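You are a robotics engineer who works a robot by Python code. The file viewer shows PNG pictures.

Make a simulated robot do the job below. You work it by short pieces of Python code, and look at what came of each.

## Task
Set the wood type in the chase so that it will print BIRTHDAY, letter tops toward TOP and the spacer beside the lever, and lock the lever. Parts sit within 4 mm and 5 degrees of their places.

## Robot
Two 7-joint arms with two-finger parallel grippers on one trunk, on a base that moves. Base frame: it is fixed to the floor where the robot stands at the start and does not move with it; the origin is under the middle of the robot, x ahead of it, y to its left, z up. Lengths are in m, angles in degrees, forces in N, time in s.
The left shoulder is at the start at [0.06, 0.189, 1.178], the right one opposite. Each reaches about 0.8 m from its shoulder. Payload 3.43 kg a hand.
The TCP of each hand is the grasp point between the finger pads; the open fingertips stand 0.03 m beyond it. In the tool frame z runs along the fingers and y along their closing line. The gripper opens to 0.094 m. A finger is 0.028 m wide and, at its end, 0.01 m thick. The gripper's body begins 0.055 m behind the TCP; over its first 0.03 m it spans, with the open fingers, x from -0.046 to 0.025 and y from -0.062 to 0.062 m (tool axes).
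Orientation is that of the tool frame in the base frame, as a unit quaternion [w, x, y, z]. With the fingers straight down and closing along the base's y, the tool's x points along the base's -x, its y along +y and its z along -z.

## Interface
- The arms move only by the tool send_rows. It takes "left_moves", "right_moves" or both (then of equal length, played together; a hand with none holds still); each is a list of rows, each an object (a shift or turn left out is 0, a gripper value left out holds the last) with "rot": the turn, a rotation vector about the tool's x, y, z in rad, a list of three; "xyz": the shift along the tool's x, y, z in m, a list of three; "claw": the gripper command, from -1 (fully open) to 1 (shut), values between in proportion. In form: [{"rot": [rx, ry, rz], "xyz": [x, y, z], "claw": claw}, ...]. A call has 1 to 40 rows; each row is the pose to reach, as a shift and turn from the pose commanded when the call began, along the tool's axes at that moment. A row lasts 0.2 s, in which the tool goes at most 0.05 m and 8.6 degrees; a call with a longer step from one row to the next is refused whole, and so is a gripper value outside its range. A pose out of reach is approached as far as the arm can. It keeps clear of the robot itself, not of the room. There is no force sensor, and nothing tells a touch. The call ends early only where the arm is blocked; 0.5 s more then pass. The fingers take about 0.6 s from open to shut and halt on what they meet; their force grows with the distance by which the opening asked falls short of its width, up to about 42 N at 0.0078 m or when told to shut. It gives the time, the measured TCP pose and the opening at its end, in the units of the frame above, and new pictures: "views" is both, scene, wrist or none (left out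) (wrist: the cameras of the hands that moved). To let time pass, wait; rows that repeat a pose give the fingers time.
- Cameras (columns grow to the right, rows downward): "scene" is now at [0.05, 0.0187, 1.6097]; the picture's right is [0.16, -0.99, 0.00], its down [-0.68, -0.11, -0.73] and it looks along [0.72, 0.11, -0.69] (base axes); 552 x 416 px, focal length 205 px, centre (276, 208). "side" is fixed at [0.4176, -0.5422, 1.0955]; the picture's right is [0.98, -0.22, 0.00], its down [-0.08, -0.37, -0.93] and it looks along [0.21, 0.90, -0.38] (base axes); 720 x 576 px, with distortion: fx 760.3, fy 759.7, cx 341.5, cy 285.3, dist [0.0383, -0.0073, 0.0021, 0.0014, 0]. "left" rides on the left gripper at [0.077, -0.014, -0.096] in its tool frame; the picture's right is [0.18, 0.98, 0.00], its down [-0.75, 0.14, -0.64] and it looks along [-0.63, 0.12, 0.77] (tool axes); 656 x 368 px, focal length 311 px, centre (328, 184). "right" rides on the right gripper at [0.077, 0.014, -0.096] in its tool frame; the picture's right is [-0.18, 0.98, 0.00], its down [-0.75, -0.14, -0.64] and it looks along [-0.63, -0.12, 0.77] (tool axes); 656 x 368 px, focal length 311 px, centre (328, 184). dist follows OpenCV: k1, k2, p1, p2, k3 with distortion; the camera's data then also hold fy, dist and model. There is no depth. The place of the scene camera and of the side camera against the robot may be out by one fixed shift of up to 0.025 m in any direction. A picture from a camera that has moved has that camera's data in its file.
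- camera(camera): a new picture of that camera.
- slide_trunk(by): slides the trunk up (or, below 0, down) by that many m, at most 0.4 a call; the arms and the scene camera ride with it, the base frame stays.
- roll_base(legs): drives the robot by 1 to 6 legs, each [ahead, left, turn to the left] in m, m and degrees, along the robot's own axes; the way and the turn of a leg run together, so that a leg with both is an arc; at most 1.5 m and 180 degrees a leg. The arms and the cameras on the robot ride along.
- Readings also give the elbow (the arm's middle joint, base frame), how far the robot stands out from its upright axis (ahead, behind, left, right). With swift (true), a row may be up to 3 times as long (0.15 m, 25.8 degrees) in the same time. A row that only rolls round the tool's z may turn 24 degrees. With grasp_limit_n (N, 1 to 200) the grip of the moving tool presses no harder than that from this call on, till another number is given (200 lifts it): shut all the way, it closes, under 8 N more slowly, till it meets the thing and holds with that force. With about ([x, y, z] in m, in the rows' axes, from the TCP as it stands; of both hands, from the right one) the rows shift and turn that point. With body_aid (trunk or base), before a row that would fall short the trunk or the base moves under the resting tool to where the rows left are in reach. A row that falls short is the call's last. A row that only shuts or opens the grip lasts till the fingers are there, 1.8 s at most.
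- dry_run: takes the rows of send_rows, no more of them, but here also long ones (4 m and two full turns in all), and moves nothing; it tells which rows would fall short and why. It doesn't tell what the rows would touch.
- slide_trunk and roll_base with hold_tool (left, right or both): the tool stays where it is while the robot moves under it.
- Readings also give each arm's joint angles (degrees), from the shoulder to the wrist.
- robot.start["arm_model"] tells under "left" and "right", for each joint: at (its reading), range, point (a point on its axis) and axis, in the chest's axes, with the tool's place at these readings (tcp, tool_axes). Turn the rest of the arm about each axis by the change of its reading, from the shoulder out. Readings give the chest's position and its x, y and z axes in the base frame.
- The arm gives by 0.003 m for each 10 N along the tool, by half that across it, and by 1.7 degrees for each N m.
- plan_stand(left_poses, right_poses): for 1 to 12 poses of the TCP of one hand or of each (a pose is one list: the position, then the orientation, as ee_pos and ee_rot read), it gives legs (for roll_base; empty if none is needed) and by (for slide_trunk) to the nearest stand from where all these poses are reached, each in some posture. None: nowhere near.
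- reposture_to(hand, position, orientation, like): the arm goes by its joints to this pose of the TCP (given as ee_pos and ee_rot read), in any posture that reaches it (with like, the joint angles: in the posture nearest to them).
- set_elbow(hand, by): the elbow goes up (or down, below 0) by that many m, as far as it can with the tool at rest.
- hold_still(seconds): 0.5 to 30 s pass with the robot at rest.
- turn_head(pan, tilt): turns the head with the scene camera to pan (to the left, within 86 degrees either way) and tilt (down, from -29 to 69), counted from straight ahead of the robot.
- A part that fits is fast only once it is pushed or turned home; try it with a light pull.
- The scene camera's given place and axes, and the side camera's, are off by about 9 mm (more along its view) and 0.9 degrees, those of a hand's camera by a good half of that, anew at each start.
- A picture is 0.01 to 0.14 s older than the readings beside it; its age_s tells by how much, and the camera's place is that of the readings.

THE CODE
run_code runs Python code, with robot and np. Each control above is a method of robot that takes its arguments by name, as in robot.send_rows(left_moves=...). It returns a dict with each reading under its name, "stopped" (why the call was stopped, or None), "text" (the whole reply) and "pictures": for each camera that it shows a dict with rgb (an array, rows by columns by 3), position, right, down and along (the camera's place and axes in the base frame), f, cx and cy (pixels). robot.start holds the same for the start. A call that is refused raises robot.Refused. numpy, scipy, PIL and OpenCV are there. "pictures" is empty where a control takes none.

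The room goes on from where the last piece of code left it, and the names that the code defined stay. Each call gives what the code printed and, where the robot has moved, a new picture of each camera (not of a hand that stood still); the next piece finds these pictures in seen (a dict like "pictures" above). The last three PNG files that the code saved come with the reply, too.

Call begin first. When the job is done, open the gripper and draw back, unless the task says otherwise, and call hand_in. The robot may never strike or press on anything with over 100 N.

Request:
begin()

```text
The code runs in /workdir/runs/start0.
t: 0.0
left_ee_pos: [0.2386, 0.4997, 0.9868]
left_ee_rot: [-0.001, 0.0, 1.0, -0.001]
left_opening: 0.0939
left_joint angles: [60.2, 19.9, 26.7, 103.7, 0.0, 29.7, -60.2]
left_elbow: [0.1569, 0.3566, 1.4117]
right_ee_pos: [0.3082, -0.165, 0.9489]
right_ee_rot: [0.0, -0.001, 1.0, 0.0]
right_opening: 0.0939
right_joint angles: [-5.3, 15.2, 29.9, 127.3, 0.0, 7.5, 5.4]
right_elbow: [0.2373, -0.1729, 1.4208]
trunk travel left (down, up): [-0.75, 0.24]
robot x, y, heading: [0.0022, 0.0007, 0.1]
stands out: [0.354, 0.23, 0.562, 0.259]
chest position: [0.0007, 0.0008, 1.1783]
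chest axes: [[1.0, 0.0, -0.0009], [0.0, 1.0, -0.001], [0.0009, 0.001, 1.0]]
head pan, tilt: [8.9, 43.4]
at 0 s; pictures: scene, right, left, side
```

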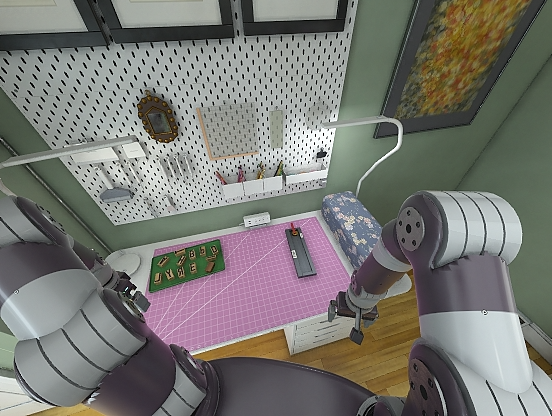

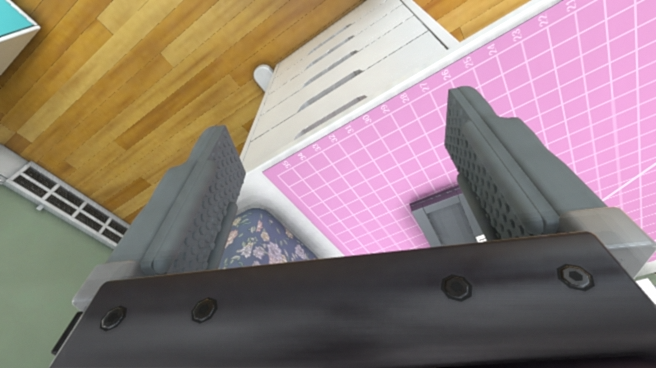

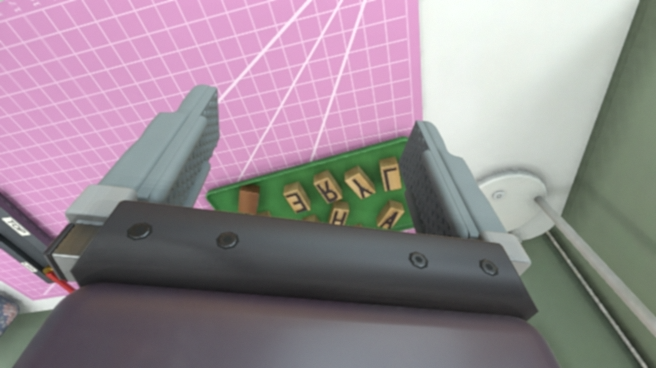

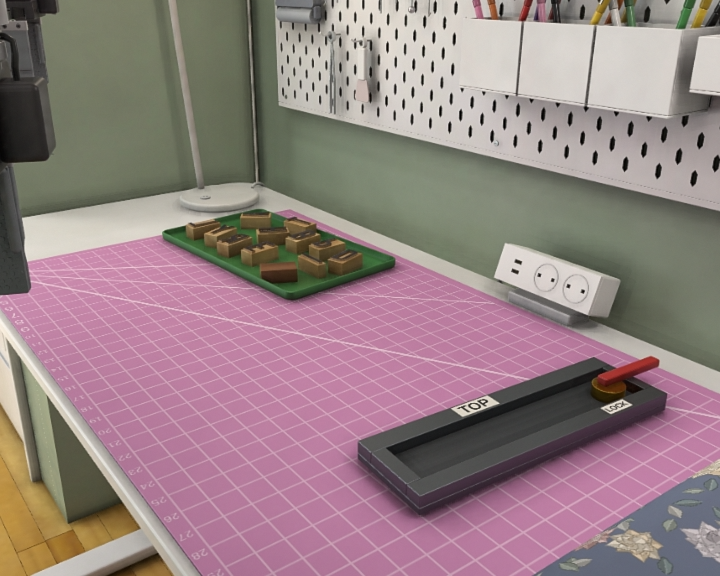

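```python
import cv2, numpy as np
from PIL import Image
from scipy.spatial.transform import Rotation as R
st=robot.start
print([k for k in st.keys()])
print(st['arm_model'])
for k,p in st['pictures'].items():
    print(k,{a:b for a,b in p.items() if a!='rgb'})
def crop(p,box,s,name):
    im=Image.fromarray(p['rgb']).crop(box)
    im=im.resize((int(im.width*s),int(im.height*s)),Image.LANCZOS); im.save(name)
crop(st['pictures']['scene'],(120,190,360,350),5,'a.png')
crop(st['pictures']['side'],(150,190,410,310),5,'b.png')
crop(st['pictures']['side'],(340,330,680,530),4,'c.png')
```

```text
['stopped', 'text', 't', 'left_ee_pos', 'left_ee_rot', 'left_opening', 'left_joint angles', 'left_elbow', 'right_ee_pos', 'right_ee_rot', 'right_opening', 'right_joint angles', 'right_elbow', 'trunk travel left (down, up)', 'robot x, y, heading', 'stands out', 'chest position', 'chest axes', 'head pan, tilt', 'pictures', 'arm_model']
{'left': {'at': [60.16, 19.88, 26.72, 103.71, 0.0, 29.71, -60.17], 'range': [[-129.0, 129.0], [-18.0, 155.0], [-26.0, 95.0], [2.0, 147.0], [-164.0, 164.0], [-115.0, 55.0], [-172.0, 172.0]], 'point': [[0.0591, 0.1878, -0.0994], [0.059, 0.1877, 0.0006], [0.0857, 0.2343, 0.15], [0.1549, 0.355, 0.2341], [0.1913, 0.4184, 0.1762], [0.2367, 0.4976, 0.0165], [0.2368, 0.4976, -0.0535]], 'axis': [[-0.0009, -0.001, 1.0], [-0.8674, 0.4975, -0.0003], [-0.8674, 0.4975, -0.0003], [-0.8674, 0.4975, -0.0003], [-0.2472, -0.4306, 0.868], [-0.8674, 0.4975, -0.0003], [-0.0008, -0.0008, 1.0]], 'slides': [False, False, False, False, False, False, False], 'tcp': [0.2369, 0.4977, -0.1885], 'tool_axes': [[-1.0, 0.0, -0.0008], [0.0, 1.0, 0.0008], [0.0008, 0.0008, -1.0]]}, 'right': {'at': [-5.35, 15.22, 29.93, 127.34, -0.01, 7.51, 5.35], 'range': [[-129.0, 129.0], [-18.0, 155.0], [-26.0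, 95.0], [2.0, 147.0], [-164.0, 164.0], [-115.0, 55.0], [-172.0, 172.0]], 'point': [[0.0591, -0.1899, -0.0997], [0.059, -0.19, 0.0003], [0.1004, -0.1863, 0.1535], [0.2367, -0.1736, 0.241], [0.2823, -0.1693, 0.1598], [0.3064, -0.1668, -0.0226], [0.3064, -0.1668, -0.0926]], 'axis': [[0.0009, 0.001, -1.0], [-0.0932, 0.9957, 0.0009], [-0.0932, 0.9957, 0.0009], [-0.0932, 0.9957, 0.0009], [0.131, 0.0132, -0.9913], [-0.0934, 0.9956, 0.0009], [0.0008, 0.001, -1.0]], 'slides': [False, False, False, False, False, False, False], 'tcp': [0.3065, -0.1666, -0.2276], 'tool_axes': [[-1.0, 0.0, -0.0008], [0.0, 1.0, 0.001], [0.0008, 0.001, -1.0]]}}
scene {'position': array([0.05  , 0.0187, 1.6097]), 'right': array([ 1.556e-01, -9.878e-01,  8.000e-04]), 'down': array([-0.6796, -0.1076, -0.7257]), 'along': array([ 0.7169,  0.1123, -0.688 ]), 'f': 205.1, 'cx': 276.0, 'cy': 208.0, 'age_s': 0.094}
right {'position': array([ 0.2319, -0.1507,  1.0455]), 'right': array([ 0.1858,  0.9826, -0.0012]), 'down': array([ 0.7544, -0.1419,  0.6409]), 'along': array([ 0.6295, -0.12  , -0.7677]), 'f': 310.8, 'cx': 328.0, 'cy': 184.0, 'age_s': 0.098}
left {'position': array([0.1632, 0.4851, 1.0829]), 'right': array([-0.1848,  0.9828, -0.0015]), 'down': array([0.7536, 0.1426, 0.6417]), 'along': array([ 0.6309,  0.1175, -0.7669]), 'f': 310.8, 'cx': 328.0, 'cy': 184.0, 'age_s': 0.111}
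side {'position': array([ 0.4176, -0.5422,  1.0955]), 'right': array([ 0.9752, -0.2214,  0.    ]), 'down': array([-0.0832, -0.3664, -0.9267]), 'along': array([ 0.2052,  0.9037, -0.3757]), 'f': 760.3, 'cx': 341.5, 'cy': 285.3, 'fy': 759.7, 'dist': array([ 0.0383, -0.0073,  0.0021,  0.0014,  0.    ]), 'model': 'radial', 'age_s': 0.094}
at 0 s; pictures: a.png, b.png, c.png
```

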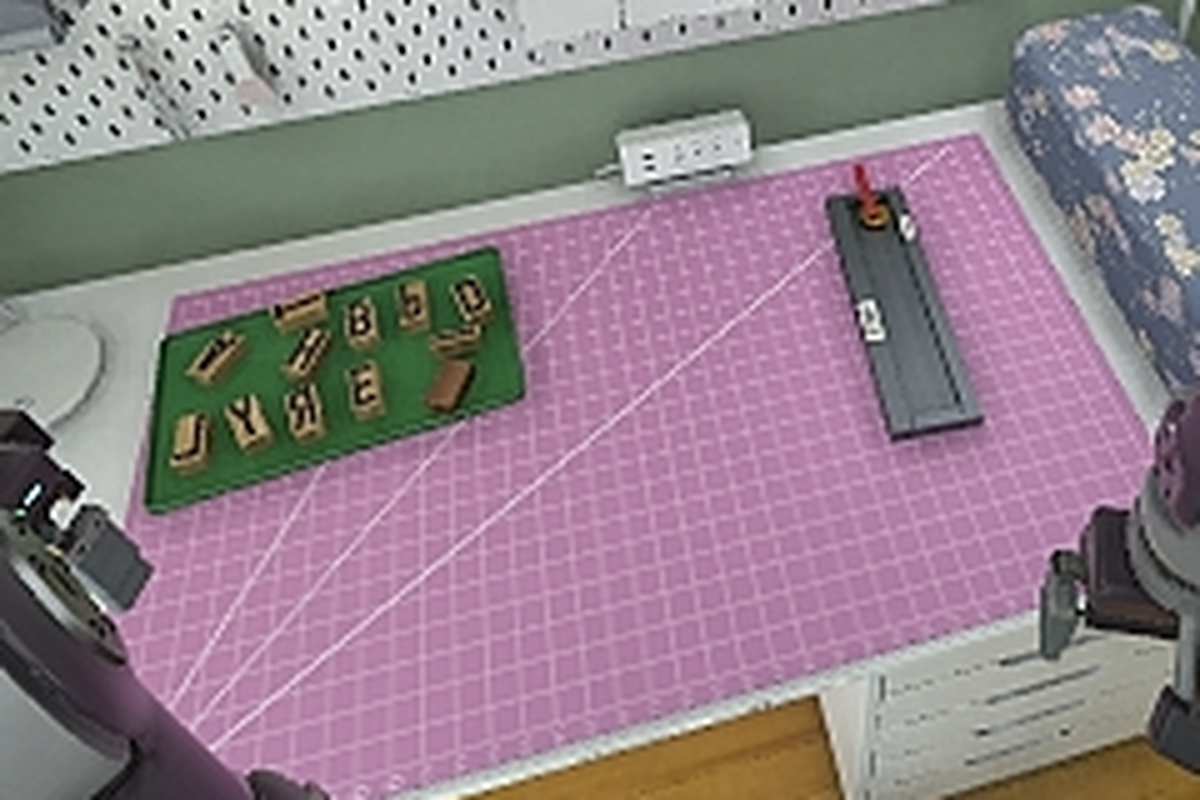

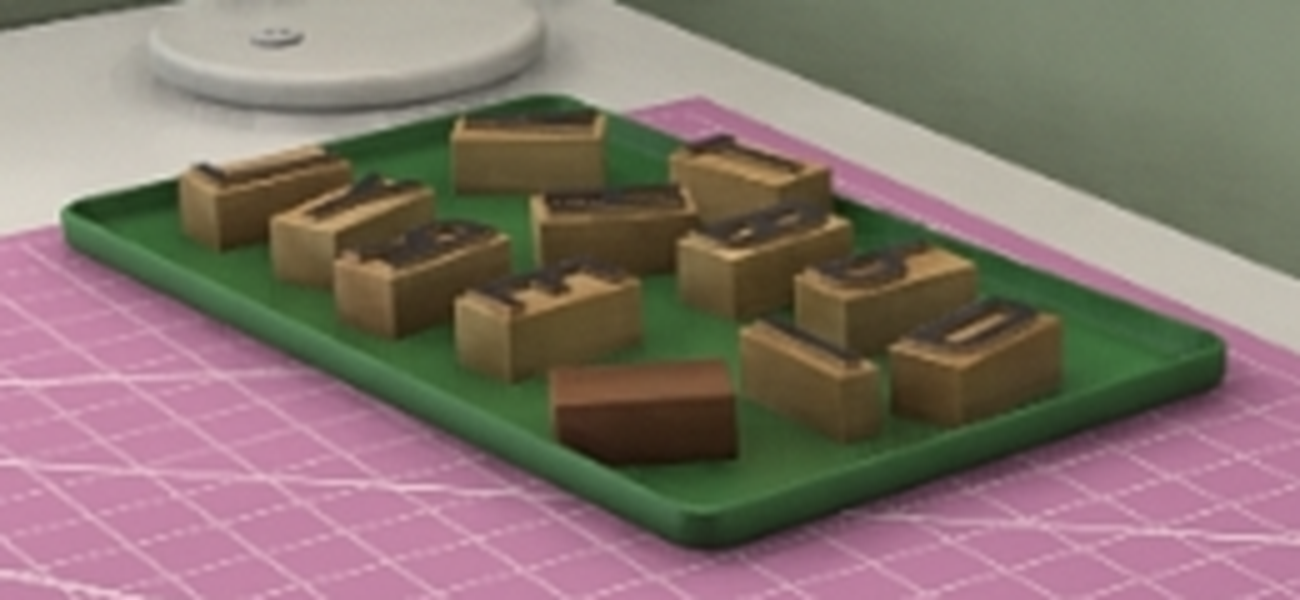

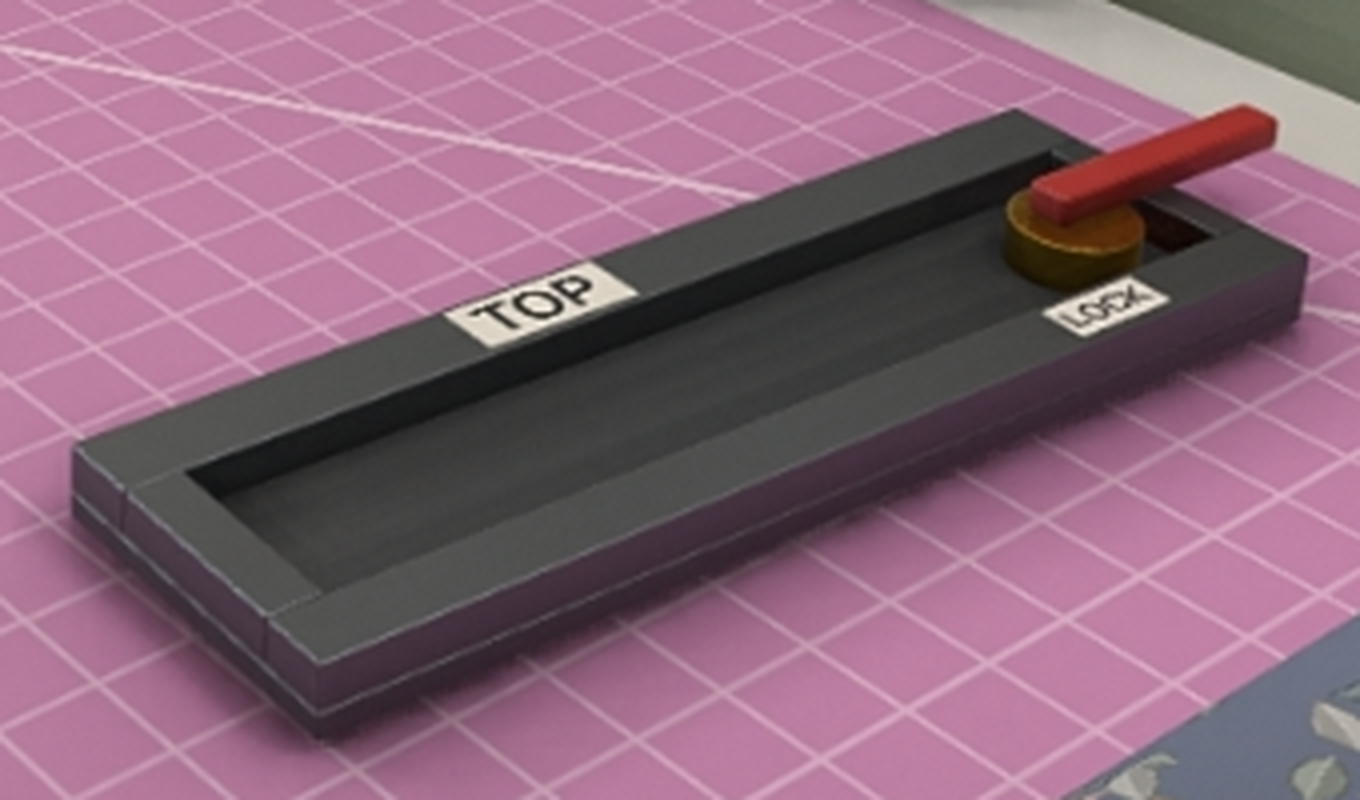

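```python
def ray(p,u,v):
    if 'dist' in p:
        K=np.array([[p['f'],0,p['cx']],[0,p['fy'],p['cy']],[0,0,1]])
        x,y=cv2.undistortPoints(np.array([[[u,v]]],float),K,p['dist'])[0,0]
    else:
        x=(u-p['cx'])/p['f'];y=(v-p['cy'])/p['f']
    d=p['along']+x*p['right']+y*p['down']
    return np.array(p['position']),d/np.linalg.norm(d)
def tri(obs):
    A=np.zeros((3,3));b=np.zeros(3);rs=[]
    for p,u,v in obs:
        o,d=ray(p,u,v);M=np.eye(3)-np.outer(d,d);A+=M;b+=M@o;rs.append((o,M))
    X=np.linalg.solve(A,b)
    return X,[float(np.linalg.norm(M@(X-o))) for o,M in rs]
def onz(p,u,v,z):
    o,d=ray(p,u,v);return o+d*(z-o[2])/d[2]
def proj(p,X):
    X=np.atleast_2d(X)-p['position'];z=X@p['along'];x=X@p['right']/z;y=X@p['down']/z
    if 'dist' in p:
        k1,k2,p1,p2,k3=p['dist'];r2=x*x+y*y;f=1+k1*r2+k2*r2*r2
        x,y=x*f+2*p1*x*y+p2*(r2+2*x*x),y*f+p1*(r2+2*y*y)+2*p2*x*y
    return np.stack([p['cx']+p['f']*x,p['cy']+p.get('fy',p['f'])*y],1)
np.set_printoptions(precision=4,suppress=True,linewidth=150)
S=st['pictures']['scene'];D=st['pictures']['side']
sc=lambda u,v:(S,120+u/5,190+v/5)
sb=lambda u,v:(D,150+u/5,190+v/5)
sd=lambda u,v:(D,340+u/4,330+v/4)
for n,a,b in [('chase near left',sc(890,433),sd(75,447)),('near right',sc(983,418),sd(320,662)),('far left',sc(826,198),sd(1018,110)),('far right',sc(900,185),sd(1305,255)),('lever tip',sc(860,166),sd(1260,108)),
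 ('tray nr',sc(523,395),sb(700,515)),('tray fr',sc(497,247),sb(1222,340)),('tray nl',sc(148,510),sb(65,208)),('spacer',sc(450,382),sb(643,383)),('mat far left',sc(175,297),sb(700,97))]:
    print(n,*tri([a,b]))
```

```text
chase near left [ 0.5446 -0.0086  0.7229] [0.01076556270401529, 0.01076556270401541]
near right [ 0.571  -0.094   0.7272] [0.010615578983954113, 0.010615578983954167]
far left [0.8176 0.0834 0.7258] [0.010205454124969426, 0.010205454124969347]
far right [0.8456 0.0019 0.7277] [0.007944497312854097, 0.007944497312854211]
lever tip [0.8611 0.0492 0.7387] [0.01056941493828725, 0.010569414938287168]
tray nr [0.539  0.3476 0.7132] [0.015225043701176172, 0.015225043701176322]
tray fr [0.7043 0.4335 0.7169] [0.014450920438471451, 0.014450920438471447]
tray nl [0.3803 0.6422 0.7131] [0.017797023084846195, 0.017797023084846052]
spacer [0.5354 0.4185 0.7237] [0.01487701906151091, 0.014877019061510744]
mat far left [0.603  0.7605 0.6999] [0.018387281288033516, 0.018387281288033557]
at 0 s; pictures: none, as the robot has not moved
```

```python
for n,uv in [('front a',(200,353)),('front b',(285,326)),('front c',(330,312)),('back a',(120,250)),('back b',(320,210)),('sock',(257,226)),('lampbase',(124,262))]:
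    print(n,onz(S,*uv,0.70))
for n,uv in [('drawer foot',(291,355)),('drawer foot2',(350,338))]:
    print(n,onz(S,*uv,0.0))
r=robot.turn_head(pan=45,tilt=35); crop(r['pictures']['scene'],(0,0,552,416),2,'a.png'); H1=r['pictures']['scene']
r=robot.turn_head(pan=-20,tilt=45); crop(r['pictures']['scene'],(0,0,552,416),2,'b.png'); H2=r['pictures']['scene']
r=robot.turn_head(pan=15,tilt=68); crop(r['pictures']['scene'],(0,0,552,416),2,'c.png'); H3=r['pictures']['scene']
print(r['text'])
```

```text
front a [0.1854 0.3233 0.7   ]
front b [0.3238 0.0245 0.7   ]
front c [ 0.4061 -0.1556  0.7   ]
back a [0.5492 0.9332 0.7   ]
back b [ 1.0235 -0.1131  0.7   ]
sock [0.8279 0.2539 0.7   ]
lampbase [0.4871 0.8626 0.7   ]
drawer foot [ 0.3714 -0.0307  0.    ]
drawer foot2 [ 0.5301 -0.4193 -0.    ]
t: 4.6
left_ee_pos: [0.2386, 0.4995, 0.9867]
left_ee_rot: [-0.001, 0.0, 1.0, -0.001]
left_opening: 0.0939
left_joint angles: [60.1, 19.9, 26.7, 103.7, 0.0, 29.8, -60.1]
left_elbow: [0.1569, 0.3566, 1.4117]
right_ee_pos: [0.308, -0.1647, 0.9489]
right_ee_rot: [0.0, -0.001, 1.0, 0.0]
right_opening: 0.0939
right_joint angles: [-5.5, 15.2, 29.9, 127.3, -0.4, 7.6, 5.9]
right_elbow: [0.2373, -0.1729, 1.4208]
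trunk travel left (down, up): [-0.75, 0.24]
robot x, y, heading: [0.0022, 0.0007, 0.1]
stands out: [0.354, 0.23, 0.562, 0.259]
chest position: [0.0007, 0.0008, 1.1783]
chest axes: [[1.0, 0.0, -0.0009], [0.0, 1.0, -0.001], [0.0009, 0.001, 1.0]]
head pan, tilt: [14.9, 68.0]
at 5 s; pictures: scene, side, a.png, b.png, c.png
```

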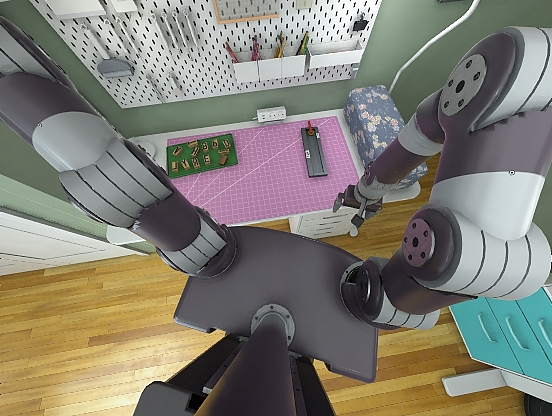

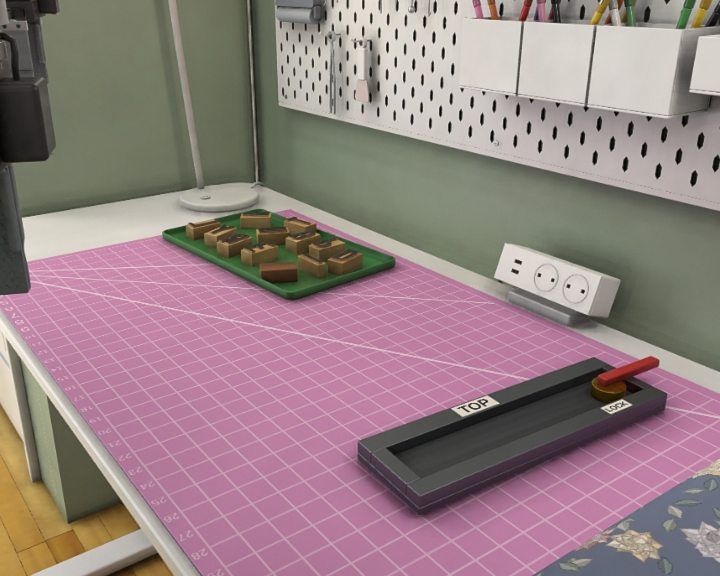

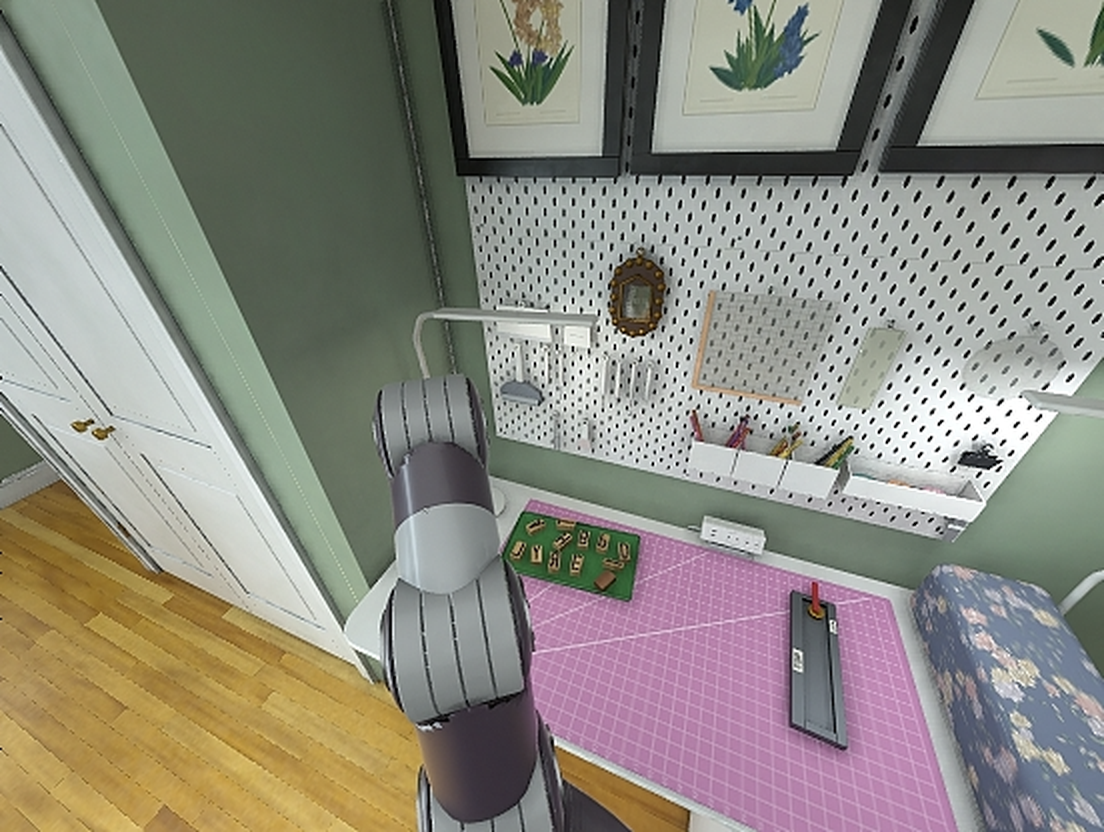

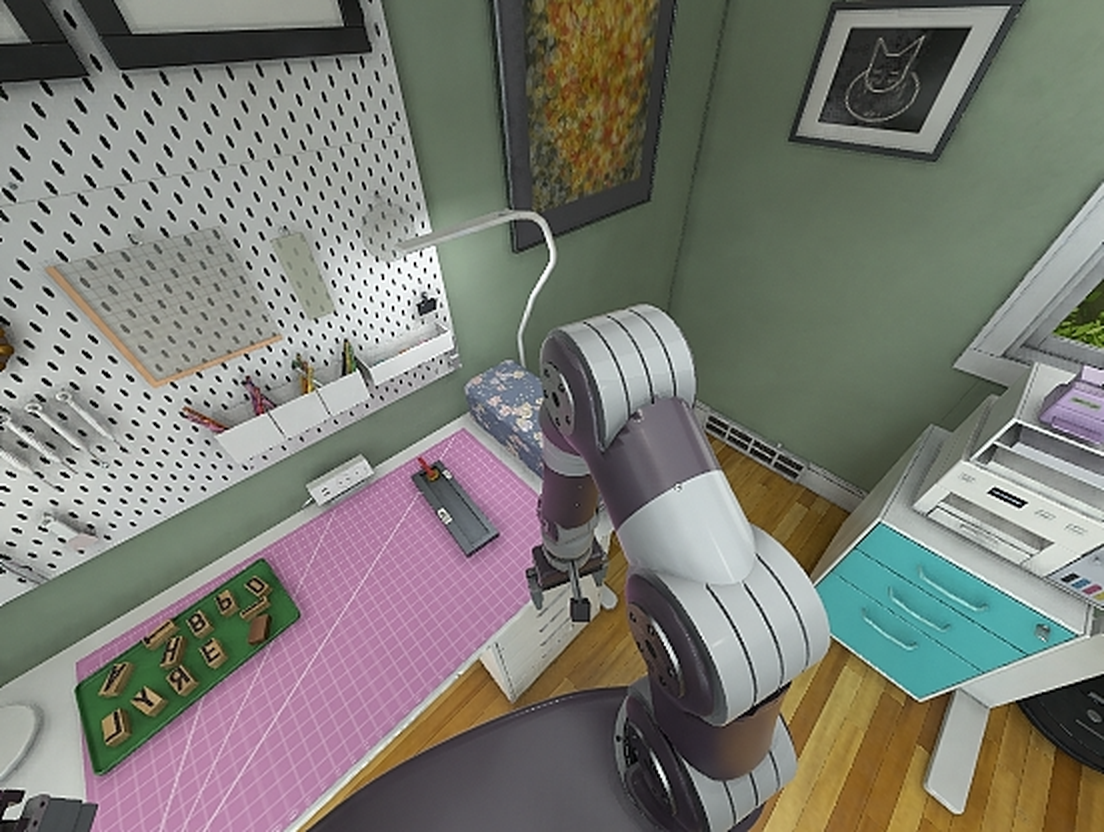

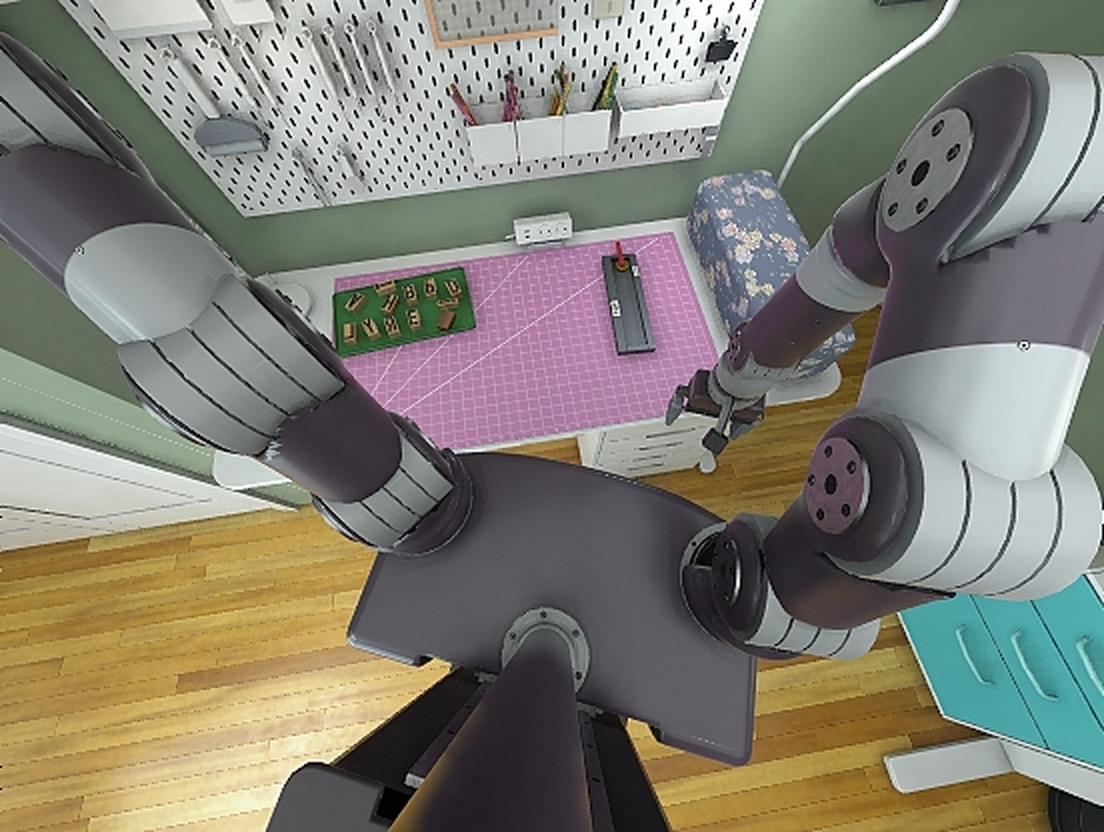

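```python
last=r
def q2R(q): return R.from_quat([q[1],q[2],q[3],q[0]])
def R2q(Rm):
    q=Rm.as_quat(); return [float(q[3]),float(q[0]),float(q[1]),float(q[2])]
def pose(h,rd=None):
    rd=rd or last
    return np.array(rd[h+'_ee_pos']),q2R(rd[h+'_ee_rot'])
R0=R.from_matrix(np.array([[-1,0,0],[0,1,0],[0,0,-1.]]))
def ori(yaw,pitch=0,roll=0):
    # yaw about base z; pitch>0 swings the fingers back toward the camera side (camera looks more straight down)
    return R.from_euler('z',yaw,degrees=True)*R.from_euler('y',pitch,degrees=True)*R.from_euler('x',roll,degrees=True)*R0
def mkrows(h,way,step=0.03,astep=7,claw=None,start=None):
    p0,r0=start or pose(h)
    rows=[];pc,rc=p0,r0
    for w in way:
        p,rr=np.array(w[0],float),w[1]
        s=w[2] if len(w)>2 else step
        rv=(rc.inv()*rr).as_rotvec()
        n=max(1,int(np.ceil(max(np.linalg.norm(p-pc)/s,np.degrees(np.linalg.norm(rv))/astep))))
        for i in range(1,n+1):
            t=i/n; pi=pc+(p-pc)*t; ri=rc*R.from_rotvec(rv*t)
            row={'xyz':[float(x) for x in r0.inv().apply(pi-p0)],'rot':[float(x) for x in (r0.inv()*ri).as_rotvec()]}
            if claw is not None: row['claw']=float(claw)
            rows.append(row)
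        pc,rc=p,rr
    return rows
def yawof(rr):
    x=-rr.as_matrix()[:,0]; return np.degrees(np.arctan2(x[1],x[0]))
def show(h):
    p,rr=pose(h); print(h,'pos',p,'yaw %.2f'%yawof(rr),'z',rr.as_matrix()[:,2],'open',last[h+'_opening'],'J',last[h+'_joint angles'],'chest',last['chest position'][2],'stopped',last['stopped'])
def move(h,way,step=0.03,astep=7,claw=None,quiet=False,**kw):
    global last
    rows=mkrows(h,way,step,astep,claw)
    assert len(rows)<=40,len(rows)
    last=robot.send_rows(**{h+'_moves':rows},**kw)
    if not quiet or last['stopped']: show(h)
    return last
def dry(h,way):
    rows=mkrows(h,way,0.05,8.5)
    return robot.dry_run(**{h+'_moves':rows})['text']
def cam(c):
    return robot.camera(camera=c)['pictures'][c]
p,rr=pose('right')
print(dry('right',[([0.30,-0.2,1.0],ori(-90,20))]))
print(dry('right',[([0.33,-0.2,1.0],ori(120,0))]))
lp=[[0.50,0.66,0.74],[0.67,0.45,0.74],[0.58,-0.04,0.74],[0.80,0.03,0.74],[0.58,-0.04,0.82]]
print(robot.plan_stand(left_poses=[list(x)+R2q(ori(20)) for x in lp])['text'])
print(robot.plan_stand(right_poses=[list(x)+R2q(ori(20)) for x in lp])['text'])
```

```text
every row is in reach
every row is in reach
legs: None
by: None
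legs: [[0.225, 0.375, 0.0], [0.0, 0.0, 30.0]]
by: -0.2
at 5 s; pictures: scene, side
```

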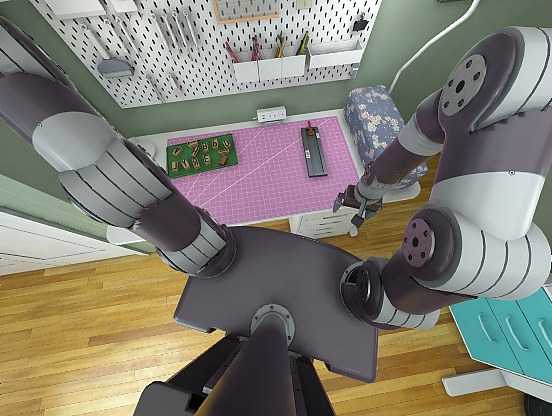

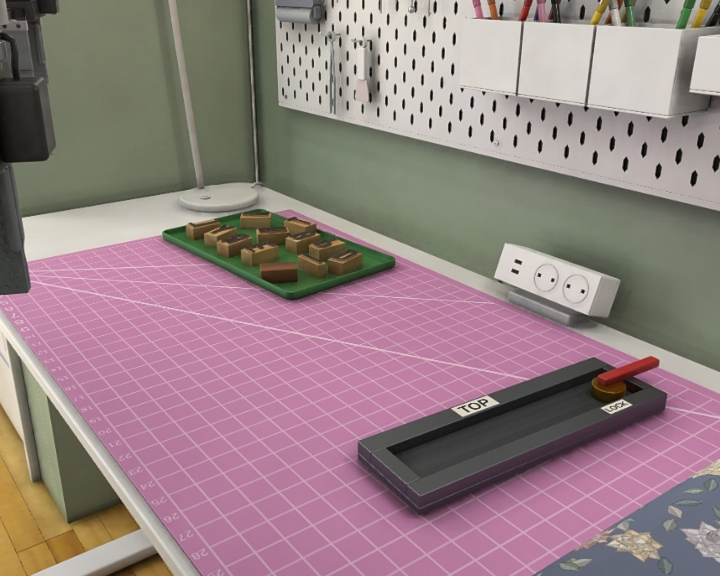

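```python
move('right',[([0.24,-0.40,0.97],ori(0)),([0.22,-0.45,0.97],ori(100,0))])
P=cam('right'); crop(P,(0,0,656,368),2,'a.png'); B1=P
```

```text
right pos [ 0.2188 -0.4509  0.9699] yaw 99.98 z [-0.0028 -0.0002 -1.    ] open 0.0939 J [58.7, 18.7, 24.7, 117.5, -0.2, 19.1, -158.5] chest 1.1768 stopped None
at 10 s; pictures: scene, right, side, a.png
```

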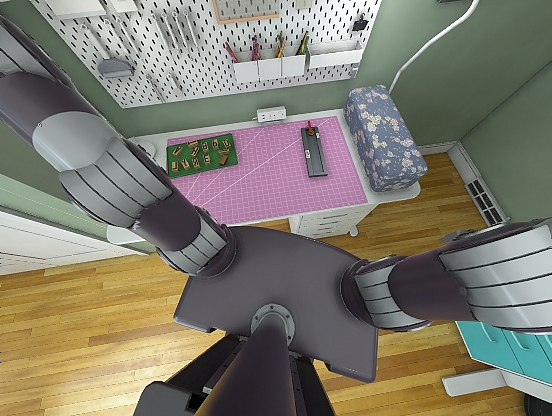

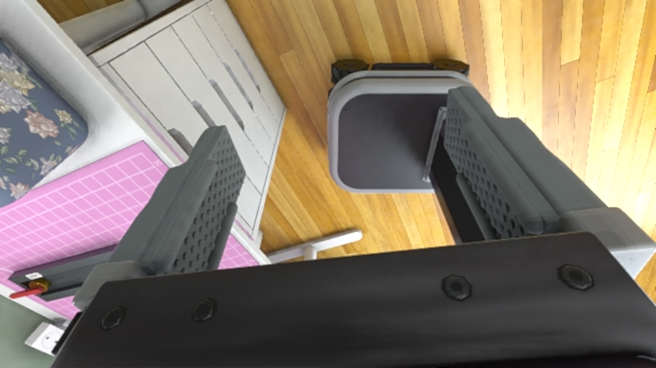

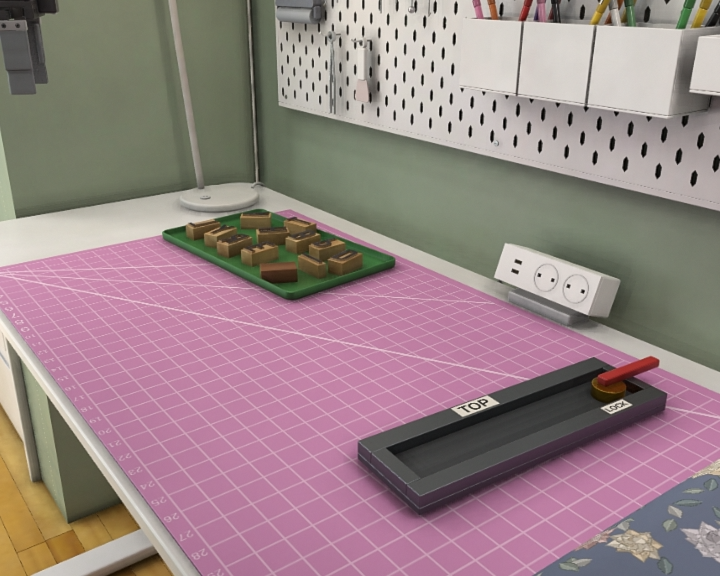

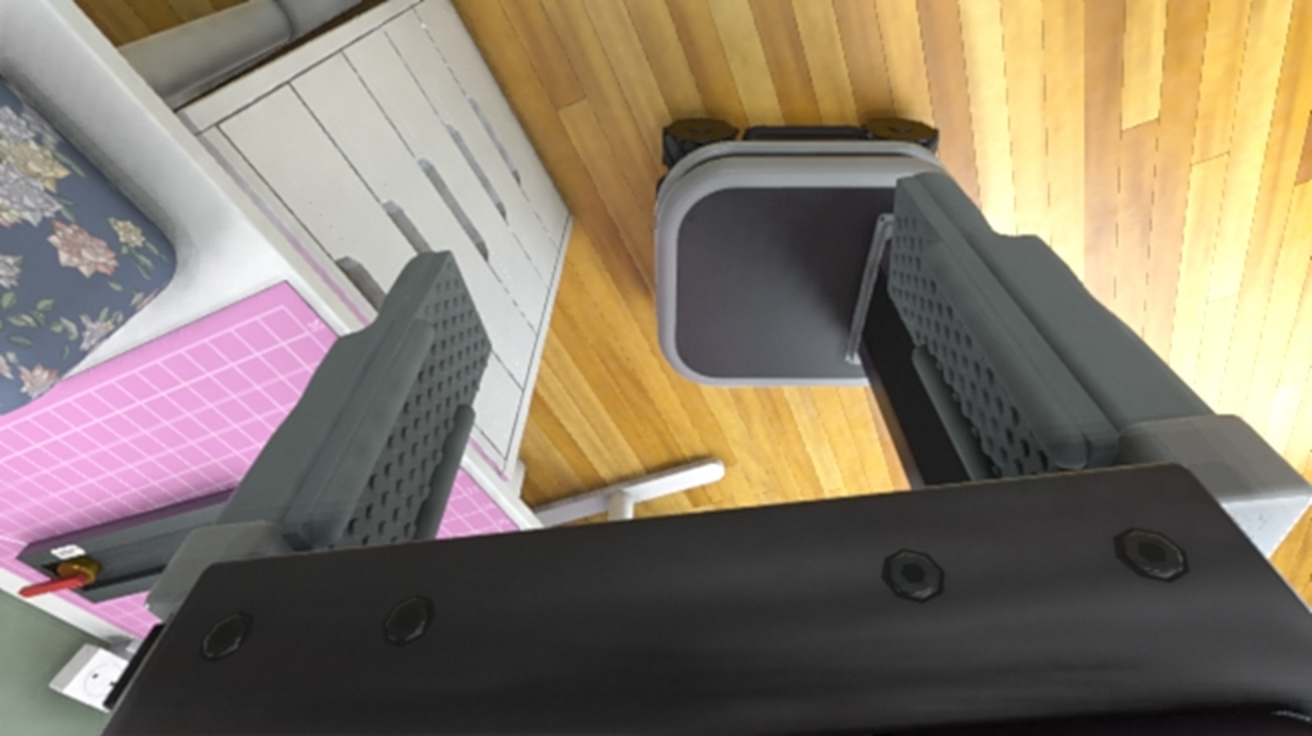

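```python
TH=np.radians(24.6); EA=np.array([np.cos(TH),np.sin(TH),0]);EB=np.array([-np.sin(TH),np.cos(TH),0])
ab=lambda X:np.array([X[:2]@EA[:2],X[:2]@EB[:2]])
def fab(a,b,z): return a*EA+b*EB+np.array([0,0,z])
for n,uv,z in [('drawer corner',(571,215),0),('drawer side',(530,400),0),('foot tip',(722,468),0.02),('foot mid',(615,495),0.02),('wheel f',(665,125),0.05),('wheel b',(938,128),0.05),('base top',(657,260),0.25),('base top left',(760,385),0.25),('base top right',(760,157),0.25),('col',(855,358),0.25),('col',(888,218),0.25),('drawer top',(505,478),0.62),('mat corner',(287,281),0.70)]:
    X=onz(B1,uv[0]/2,uv[1]/2,z);print(n,X,ab(X))
print(last['text'])
for n,uv in [('mat corner',(366,203))]:
    print(tri([(seen['scene'],*uv),(B1,287/2,281/2)]))
```

```text
drawer corner [ 0.3804 -0.01    0.    ] [ 0.3417 -0.1674]
drawer side [0.5214 0.4561 0.    ] [0.6639 0.1976]
foot tip [0.0616 0.6773 0.02  ] [0.3379 0.5902]
foot mid [0.3385 0.7821 0.02  ] [0.6333 0.5702]
wheel f [ 0.2068 -0.1891  0.05  ] [ 0.1093 -0.2581]
wheel b [-0.2333 -0.1802  0.05  ] [-0.2871 -0.0668]
base top [ 0.2212 -0.0582  0.25  ] [ 0.1769 -0.145 ]
base top left [0.0427 0.193  0.25  ] [0.1191 0.1577]
base top right [ 0.0826 -0.2133  0.25  ] [-0.0137 -0.2283]
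col [-0.112   0.1336  0.25  ] [-0.0462  0.1681]
col [-0.1085 -0.1232  0.25  ] [-0.1499 -0.0668]
drawer top [ 0.3895 -0.0016  0.62  ] [ 0.3535 -0.1636]
mat corner [ 0.4746 -0.3049  0.7   ] [ 0.3046 -0.4748]
t: 9.7
left_ee_pos: [0.2398, 0.4985, 0.9879]
left_ee_rot: [-0.001, 0.0, 1.0, -0.001]
left_opening: 0.0939
left_joint angles: [60.1, 19.9, 26.7, 103.7, 0.0, 29.8, -60.1]
left_elbow: [0.1569, 0.3566, 1.4117]
right_ee_pos: [0.2188, -0.4509, 0.9699]
right_ee_rot: [0.001, 0.766, -0.643, -0.001]
right_opening: 0.0939
right_joint angles: [58.7, 18.7, 24.7, 117.5, -0.2, 19.1, -158.5]
right_elbow: [0.1553, -0.3476, 1.4195]
right joints allow a turn about the tool's z of: [330.0, -10.0]
trunk travel left (down, up): [-0.75, 0.24]
robot x, y, heading: [0.0022, 0.0007, 0.1]
stands out: [0.29, 0.23, 0.561, 0.555]
chest position: [0.0003, -0.0006, 1.1768]
chest axes: [[1.0, 0.0, -0.0005], [0.0, 1.0, 0.0], [0.0005, 0.0, 1.0]]
head pan, tilt: [14.9, 68.0]
(array([ 0.4884, -0.2932,  0.6811]), [0.0005808487403139925, 0.000580848740314031])
at 10 s; pictures: none, as the robot has not moved
```

```python
w=[([0.12,0.47,1.0],ori(30)),([-0.04,0.41,1.0],ori(90))]
print(dry('left',w))
move('left',w)
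move('right',[([0.24,-0.38,0.98],ori(20)),([0.30,-0.19,1.0],ori(0))])
print(last['stands out'],last['left_elbow'],last['right_elbow'])
r=robot.turn_head(pan=25,tilt=35); H4=r['pictures']['scene']; crop(H4,(0,0,552,416),2,'a.png')
tgt=fab(0.02,0.17,0);print(tgt)
last=robot.roll_base(legs=[[tgt[0]-0.002,tgt[1],0],[0,0,24.5]])
print(last['text'])
r=robot.turn_head(pan=0,tilt=35); H5=r['pictures']['scene']; crop(H5,(0,0,552,416),2,'b.png')
```

```text
every row is in reach
left pos [-0.0433  0.4105  1.0007] yaw 90.00 z [ 0.0042  0.0071 -1.    ] open 0.0939 J [115.1, 1.0, 32.8, 126.8, 0.9, 19.2, -25.9] chest 1.1777 stopped None
right pos [ 0.2994 -0.1881  1.0009] yaw 0.11 z [ 0.    -0.006 -1.   ] open 0.0939 J [-0.4, 4.8, 26.4, 131.3, -0.9, 17.5, 1.2] chest 1.1777 stopped None
[0.346, 0.23, 0.461, 0.254] [0.007, 0.298, 1.4484] [0.1876, -0.1904, 1.4549]
[-0.0526  0.1629  0.    ]
t: 21.5
left_ee_pos: [-0.2637, 0.5206, 0.9986]
left_ee_rot: [-0.001, 0.841, -0.541, -0.002]
left_opening: 0.0939
left_joint angles: [115.0, 1.1, 32.8, 126.7, 0.4, 19.1, -25.6]
left_elbow: [-0.1713, 0.4395, 1.4452]
right_ee_pos: [0.2964, 0.1169, 1.0017]
right_ee_rot: [0.0, -0.215, 0.977, -0.002]
right_opening: 0.0939
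right_joint angles: [-0.1, 4.9, 26.4, 131.3, -0.5, 17.4, 0.4]
right_elbow: [0.1959, 0.0699, 1.4521]
trunk travel left (down, up): [-0.75, 0.24]
robot x, y, heading: [-0.055, 0.1642, 24.9]
stands out: [0.346, 0.255, 0.461, 0.254]
chest position: [-0.0541, 0.1634, 1.177]
chest axes: [[0.9088, 0.4171, 0.0001], [-0.4171, 0.9088, -0.0005], [-0.0002, 0.0004, 1.0]]
head pan, tilt: [25.0, 35.0]
at 23 s; pictures: scene, right, left, side, a.png, b.png
```

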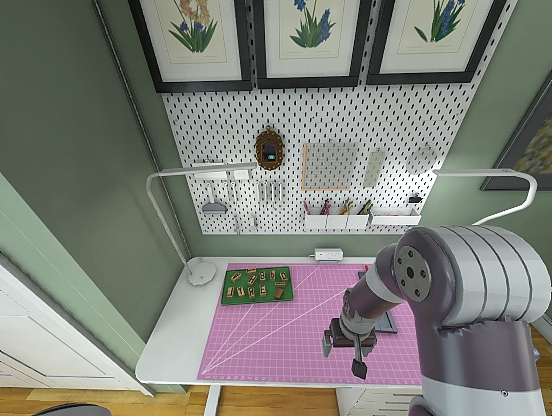

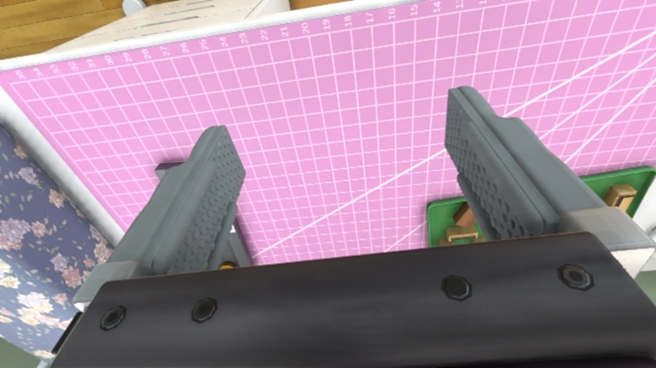

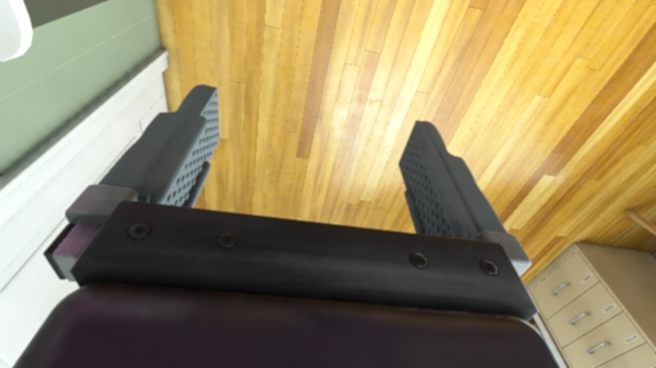

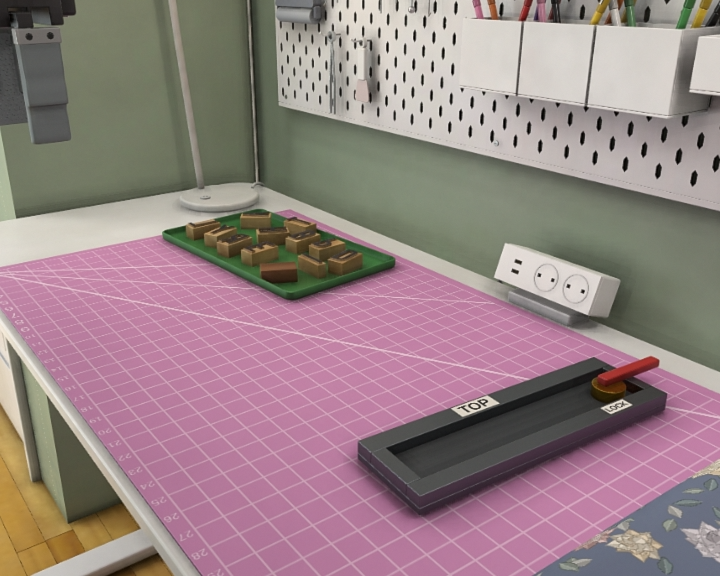

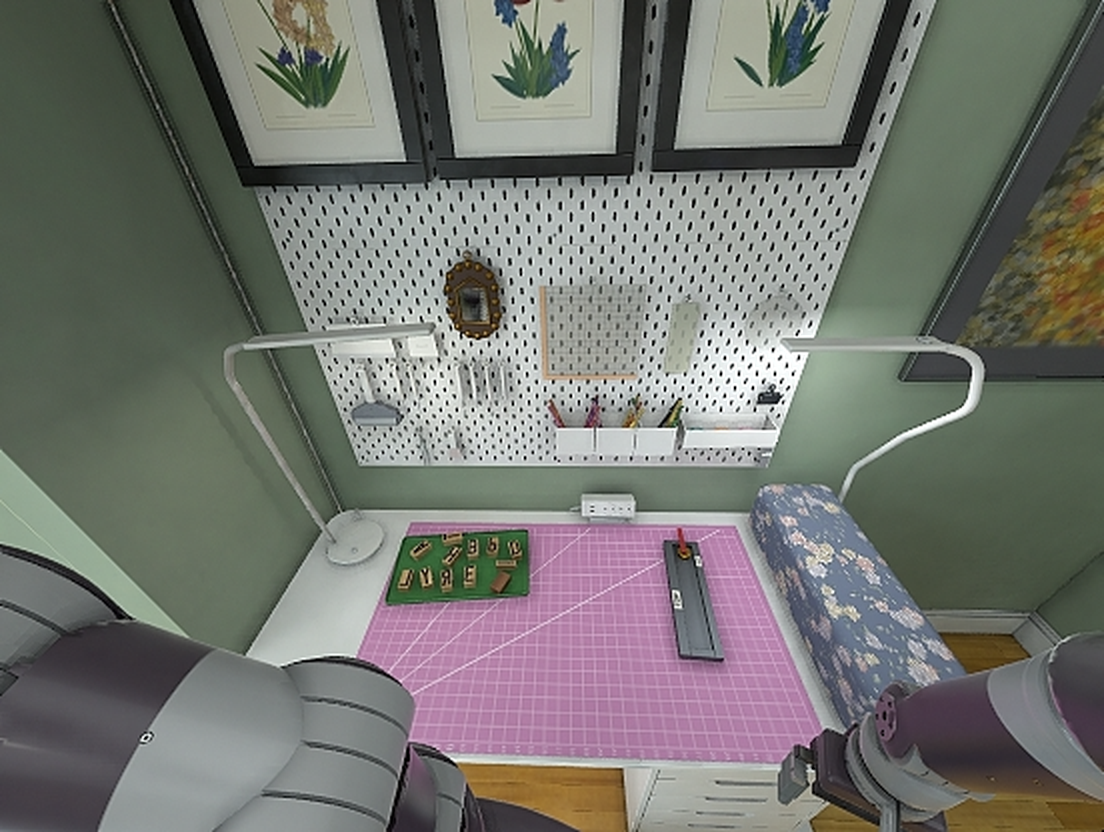

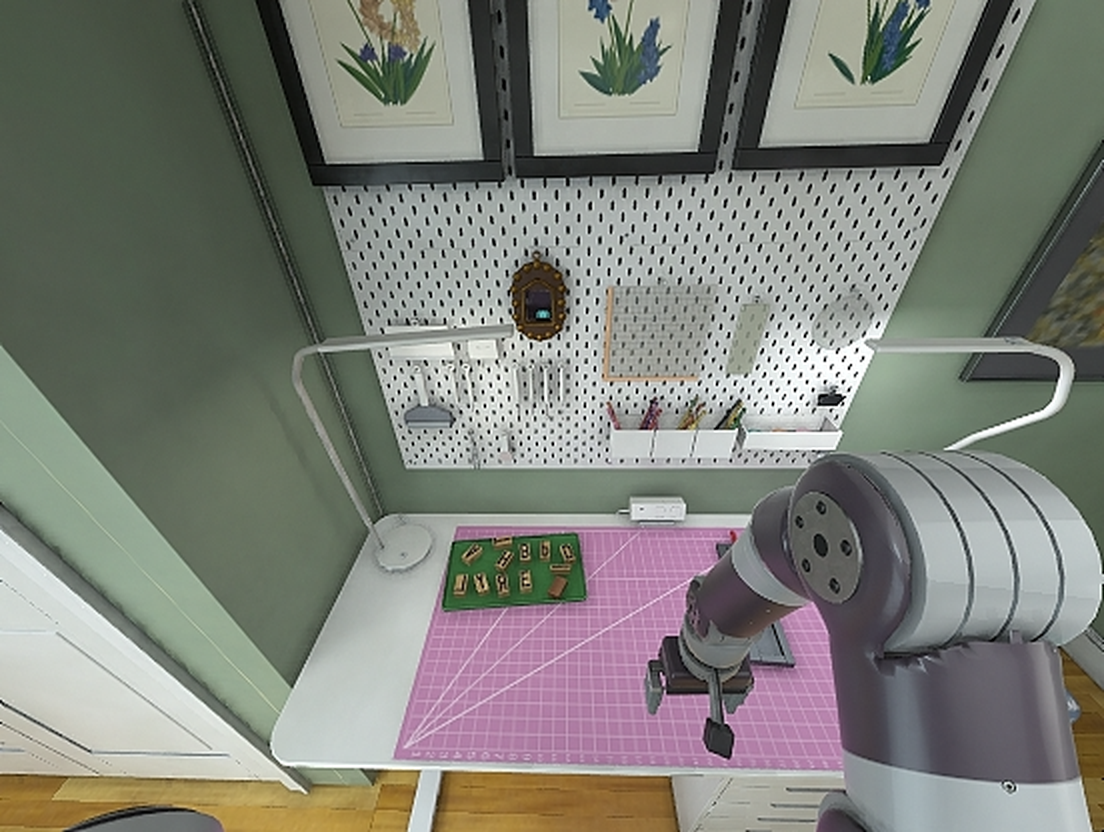

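```python
for n,a,b in [('L lamp tip',(434,329),(513,331)),('L lamp bend',(244,343),(322,344)),('R lamp tip',(783,345),(868,345)),('R lamp hinge',(927,341),(1015,341)),('cup bl',(558,454),(611,456)),('cup tl',(556,429),(609,430)),('cup br',(673,455),(734,457)),('tray R br',(776,446),(839,447)),('peg bl',(359,464),(406,466)),('peg br',(768,466),(838,467)),('sock',(582,497),(631,499)),('mat fl',(411,522),(457,527)),('dustpan',(378,420),(430,422))]:
    X,e=tri([(H4,a[0]/2,a[1]/2),(H5,b[0]/2,b[1]/2)]);print(n,ab(X),round(X[2],3),round(e[0],4))
for n,uv,z in [('desk left front',(272,745),0.7),('desk left',(330,605),0.7),('wall corner floor',(305,792),0),('drawer left',(672,776),0.65),('foot',(435,775),0.02),('foot',(418,775),0.02),('front',(550,768),0.7)]:
    print(n,ab(onz(H5,uv[0]/2,uv[1]/2,z)))
print(ab(np.array(last['left_ee_pos'])),ab(np.array(last['right_ee_pos'])))
```

```text
L lamp tip [0.7437 0.2393] 1.338 0.0014
L lamp bend [0.7035 0.5539] 1.33 0.003
R lamp tip [ 0.7215 -0.3694] 1.321 0.0024
R lamp hinge [ 0.7113 -0.6038] 1.334 0.002
cup bl [0.8999 0.0162] 0.919 0.0019
cup tl [0.9365 0.0218] 0.976 0.0029
cup br [ 0.8064 -0.2538] 0.997 0.0015
tray R br [ 0.8031 -0.4843] 1.029 0.0021
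peg bl [0.9438 0.584 ] 0.843 0.0032
peg br [ 0.7092 -0.4192] 1.052 0.0025
sock [ 0.8999 -0.0544] 0.758 0.002
mat fl [0.8747 0.4492] 0.672 0.0006
dustpan [0.9298 0.4847] 1.007 0.0025
desk left front [0.3477 0.6852]
desk left [0.6176 0.6983]
wall corner floor [0.4372 0.9102]
drawer left [ 0.3156 -0.0496]
foot [0.4716 0.526 ]
foot [0.4716 0.5776]
front [0.3145 0.175 ]
[-0.023   0.5831] [ 0.3182 -0.0171]
at 23 s; pictures: none, as the robot has not moved
```

```python
last=r
move('left',[(fab(-0.065,0.545,1.0),ori(24.6+100))])
last=robot.slide_trunk(by=-0.10); print(last['stands out'],last['stopped'])
last=robot.roll_base(legs=[[0.17,0.022,-0.3]])
print(last['text']); print(ab(np.array(last['robot x, y, heading'])))
r=robot.turn_head(pan=10,tilt=55); crop(r['pictures']['scene'],(0,0,552,416),2,'a.png'); last=r
```

```text
left pos [-0.285   0.465   1.0016] yaw 124.72 z [ 0.0027  0.0008 -1.    ] open 0.0939 J [128.6, -0.7, 33.1, 128.9, 0.2, 18.7, -28.8] chest 1.177 stopped None
[0.345, 0.255, 0.424, 0.254] None
t: 27.6
left_ee_pos: [-0.1367, 0.5587, 0.9007]
left_ee_rot: [0.001, 0.884, -0.467, 0.0]
left_opening: 0.0939
left_joint angles: [128.7, -0.9, 33.5, 128.6, 0.0, 18.7, -28.7]
left_elbow: [-0.033, 0.504, 1.3542]
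right_ee_pos: [0.4432, 0.2075, 0.9002]
right_ee_rot: [0.0, -0.213, 0.977, -0.002]
right_opening: 0.0939
right_joint angles: [-0.1, 5.0, 26.3, 131.4, -0.4, 17.2, 0.3]
right_elbow: [0.3431, 0.1607, 1.3533]
trunk travel left (down, up): [-0.65, 0.34]
robot x, y, heading: [0.0952, 0.2537, 24.4]
stands out: [0.346, 0.258, 0.424, 0.254]
chest position: [0.0925, 0.2557, 1.0772]
chest axes: [[0.9108, 0.4129, -0.0006], [-0.4129, 0.9108, -0.0005], [0.0004, 0.0007, 1.0]]
head pan, tilt: [0.0, 35.0]
[0.1922 0.191 ]
at 29 s; pictures: scene, right, left, side, a.png
```

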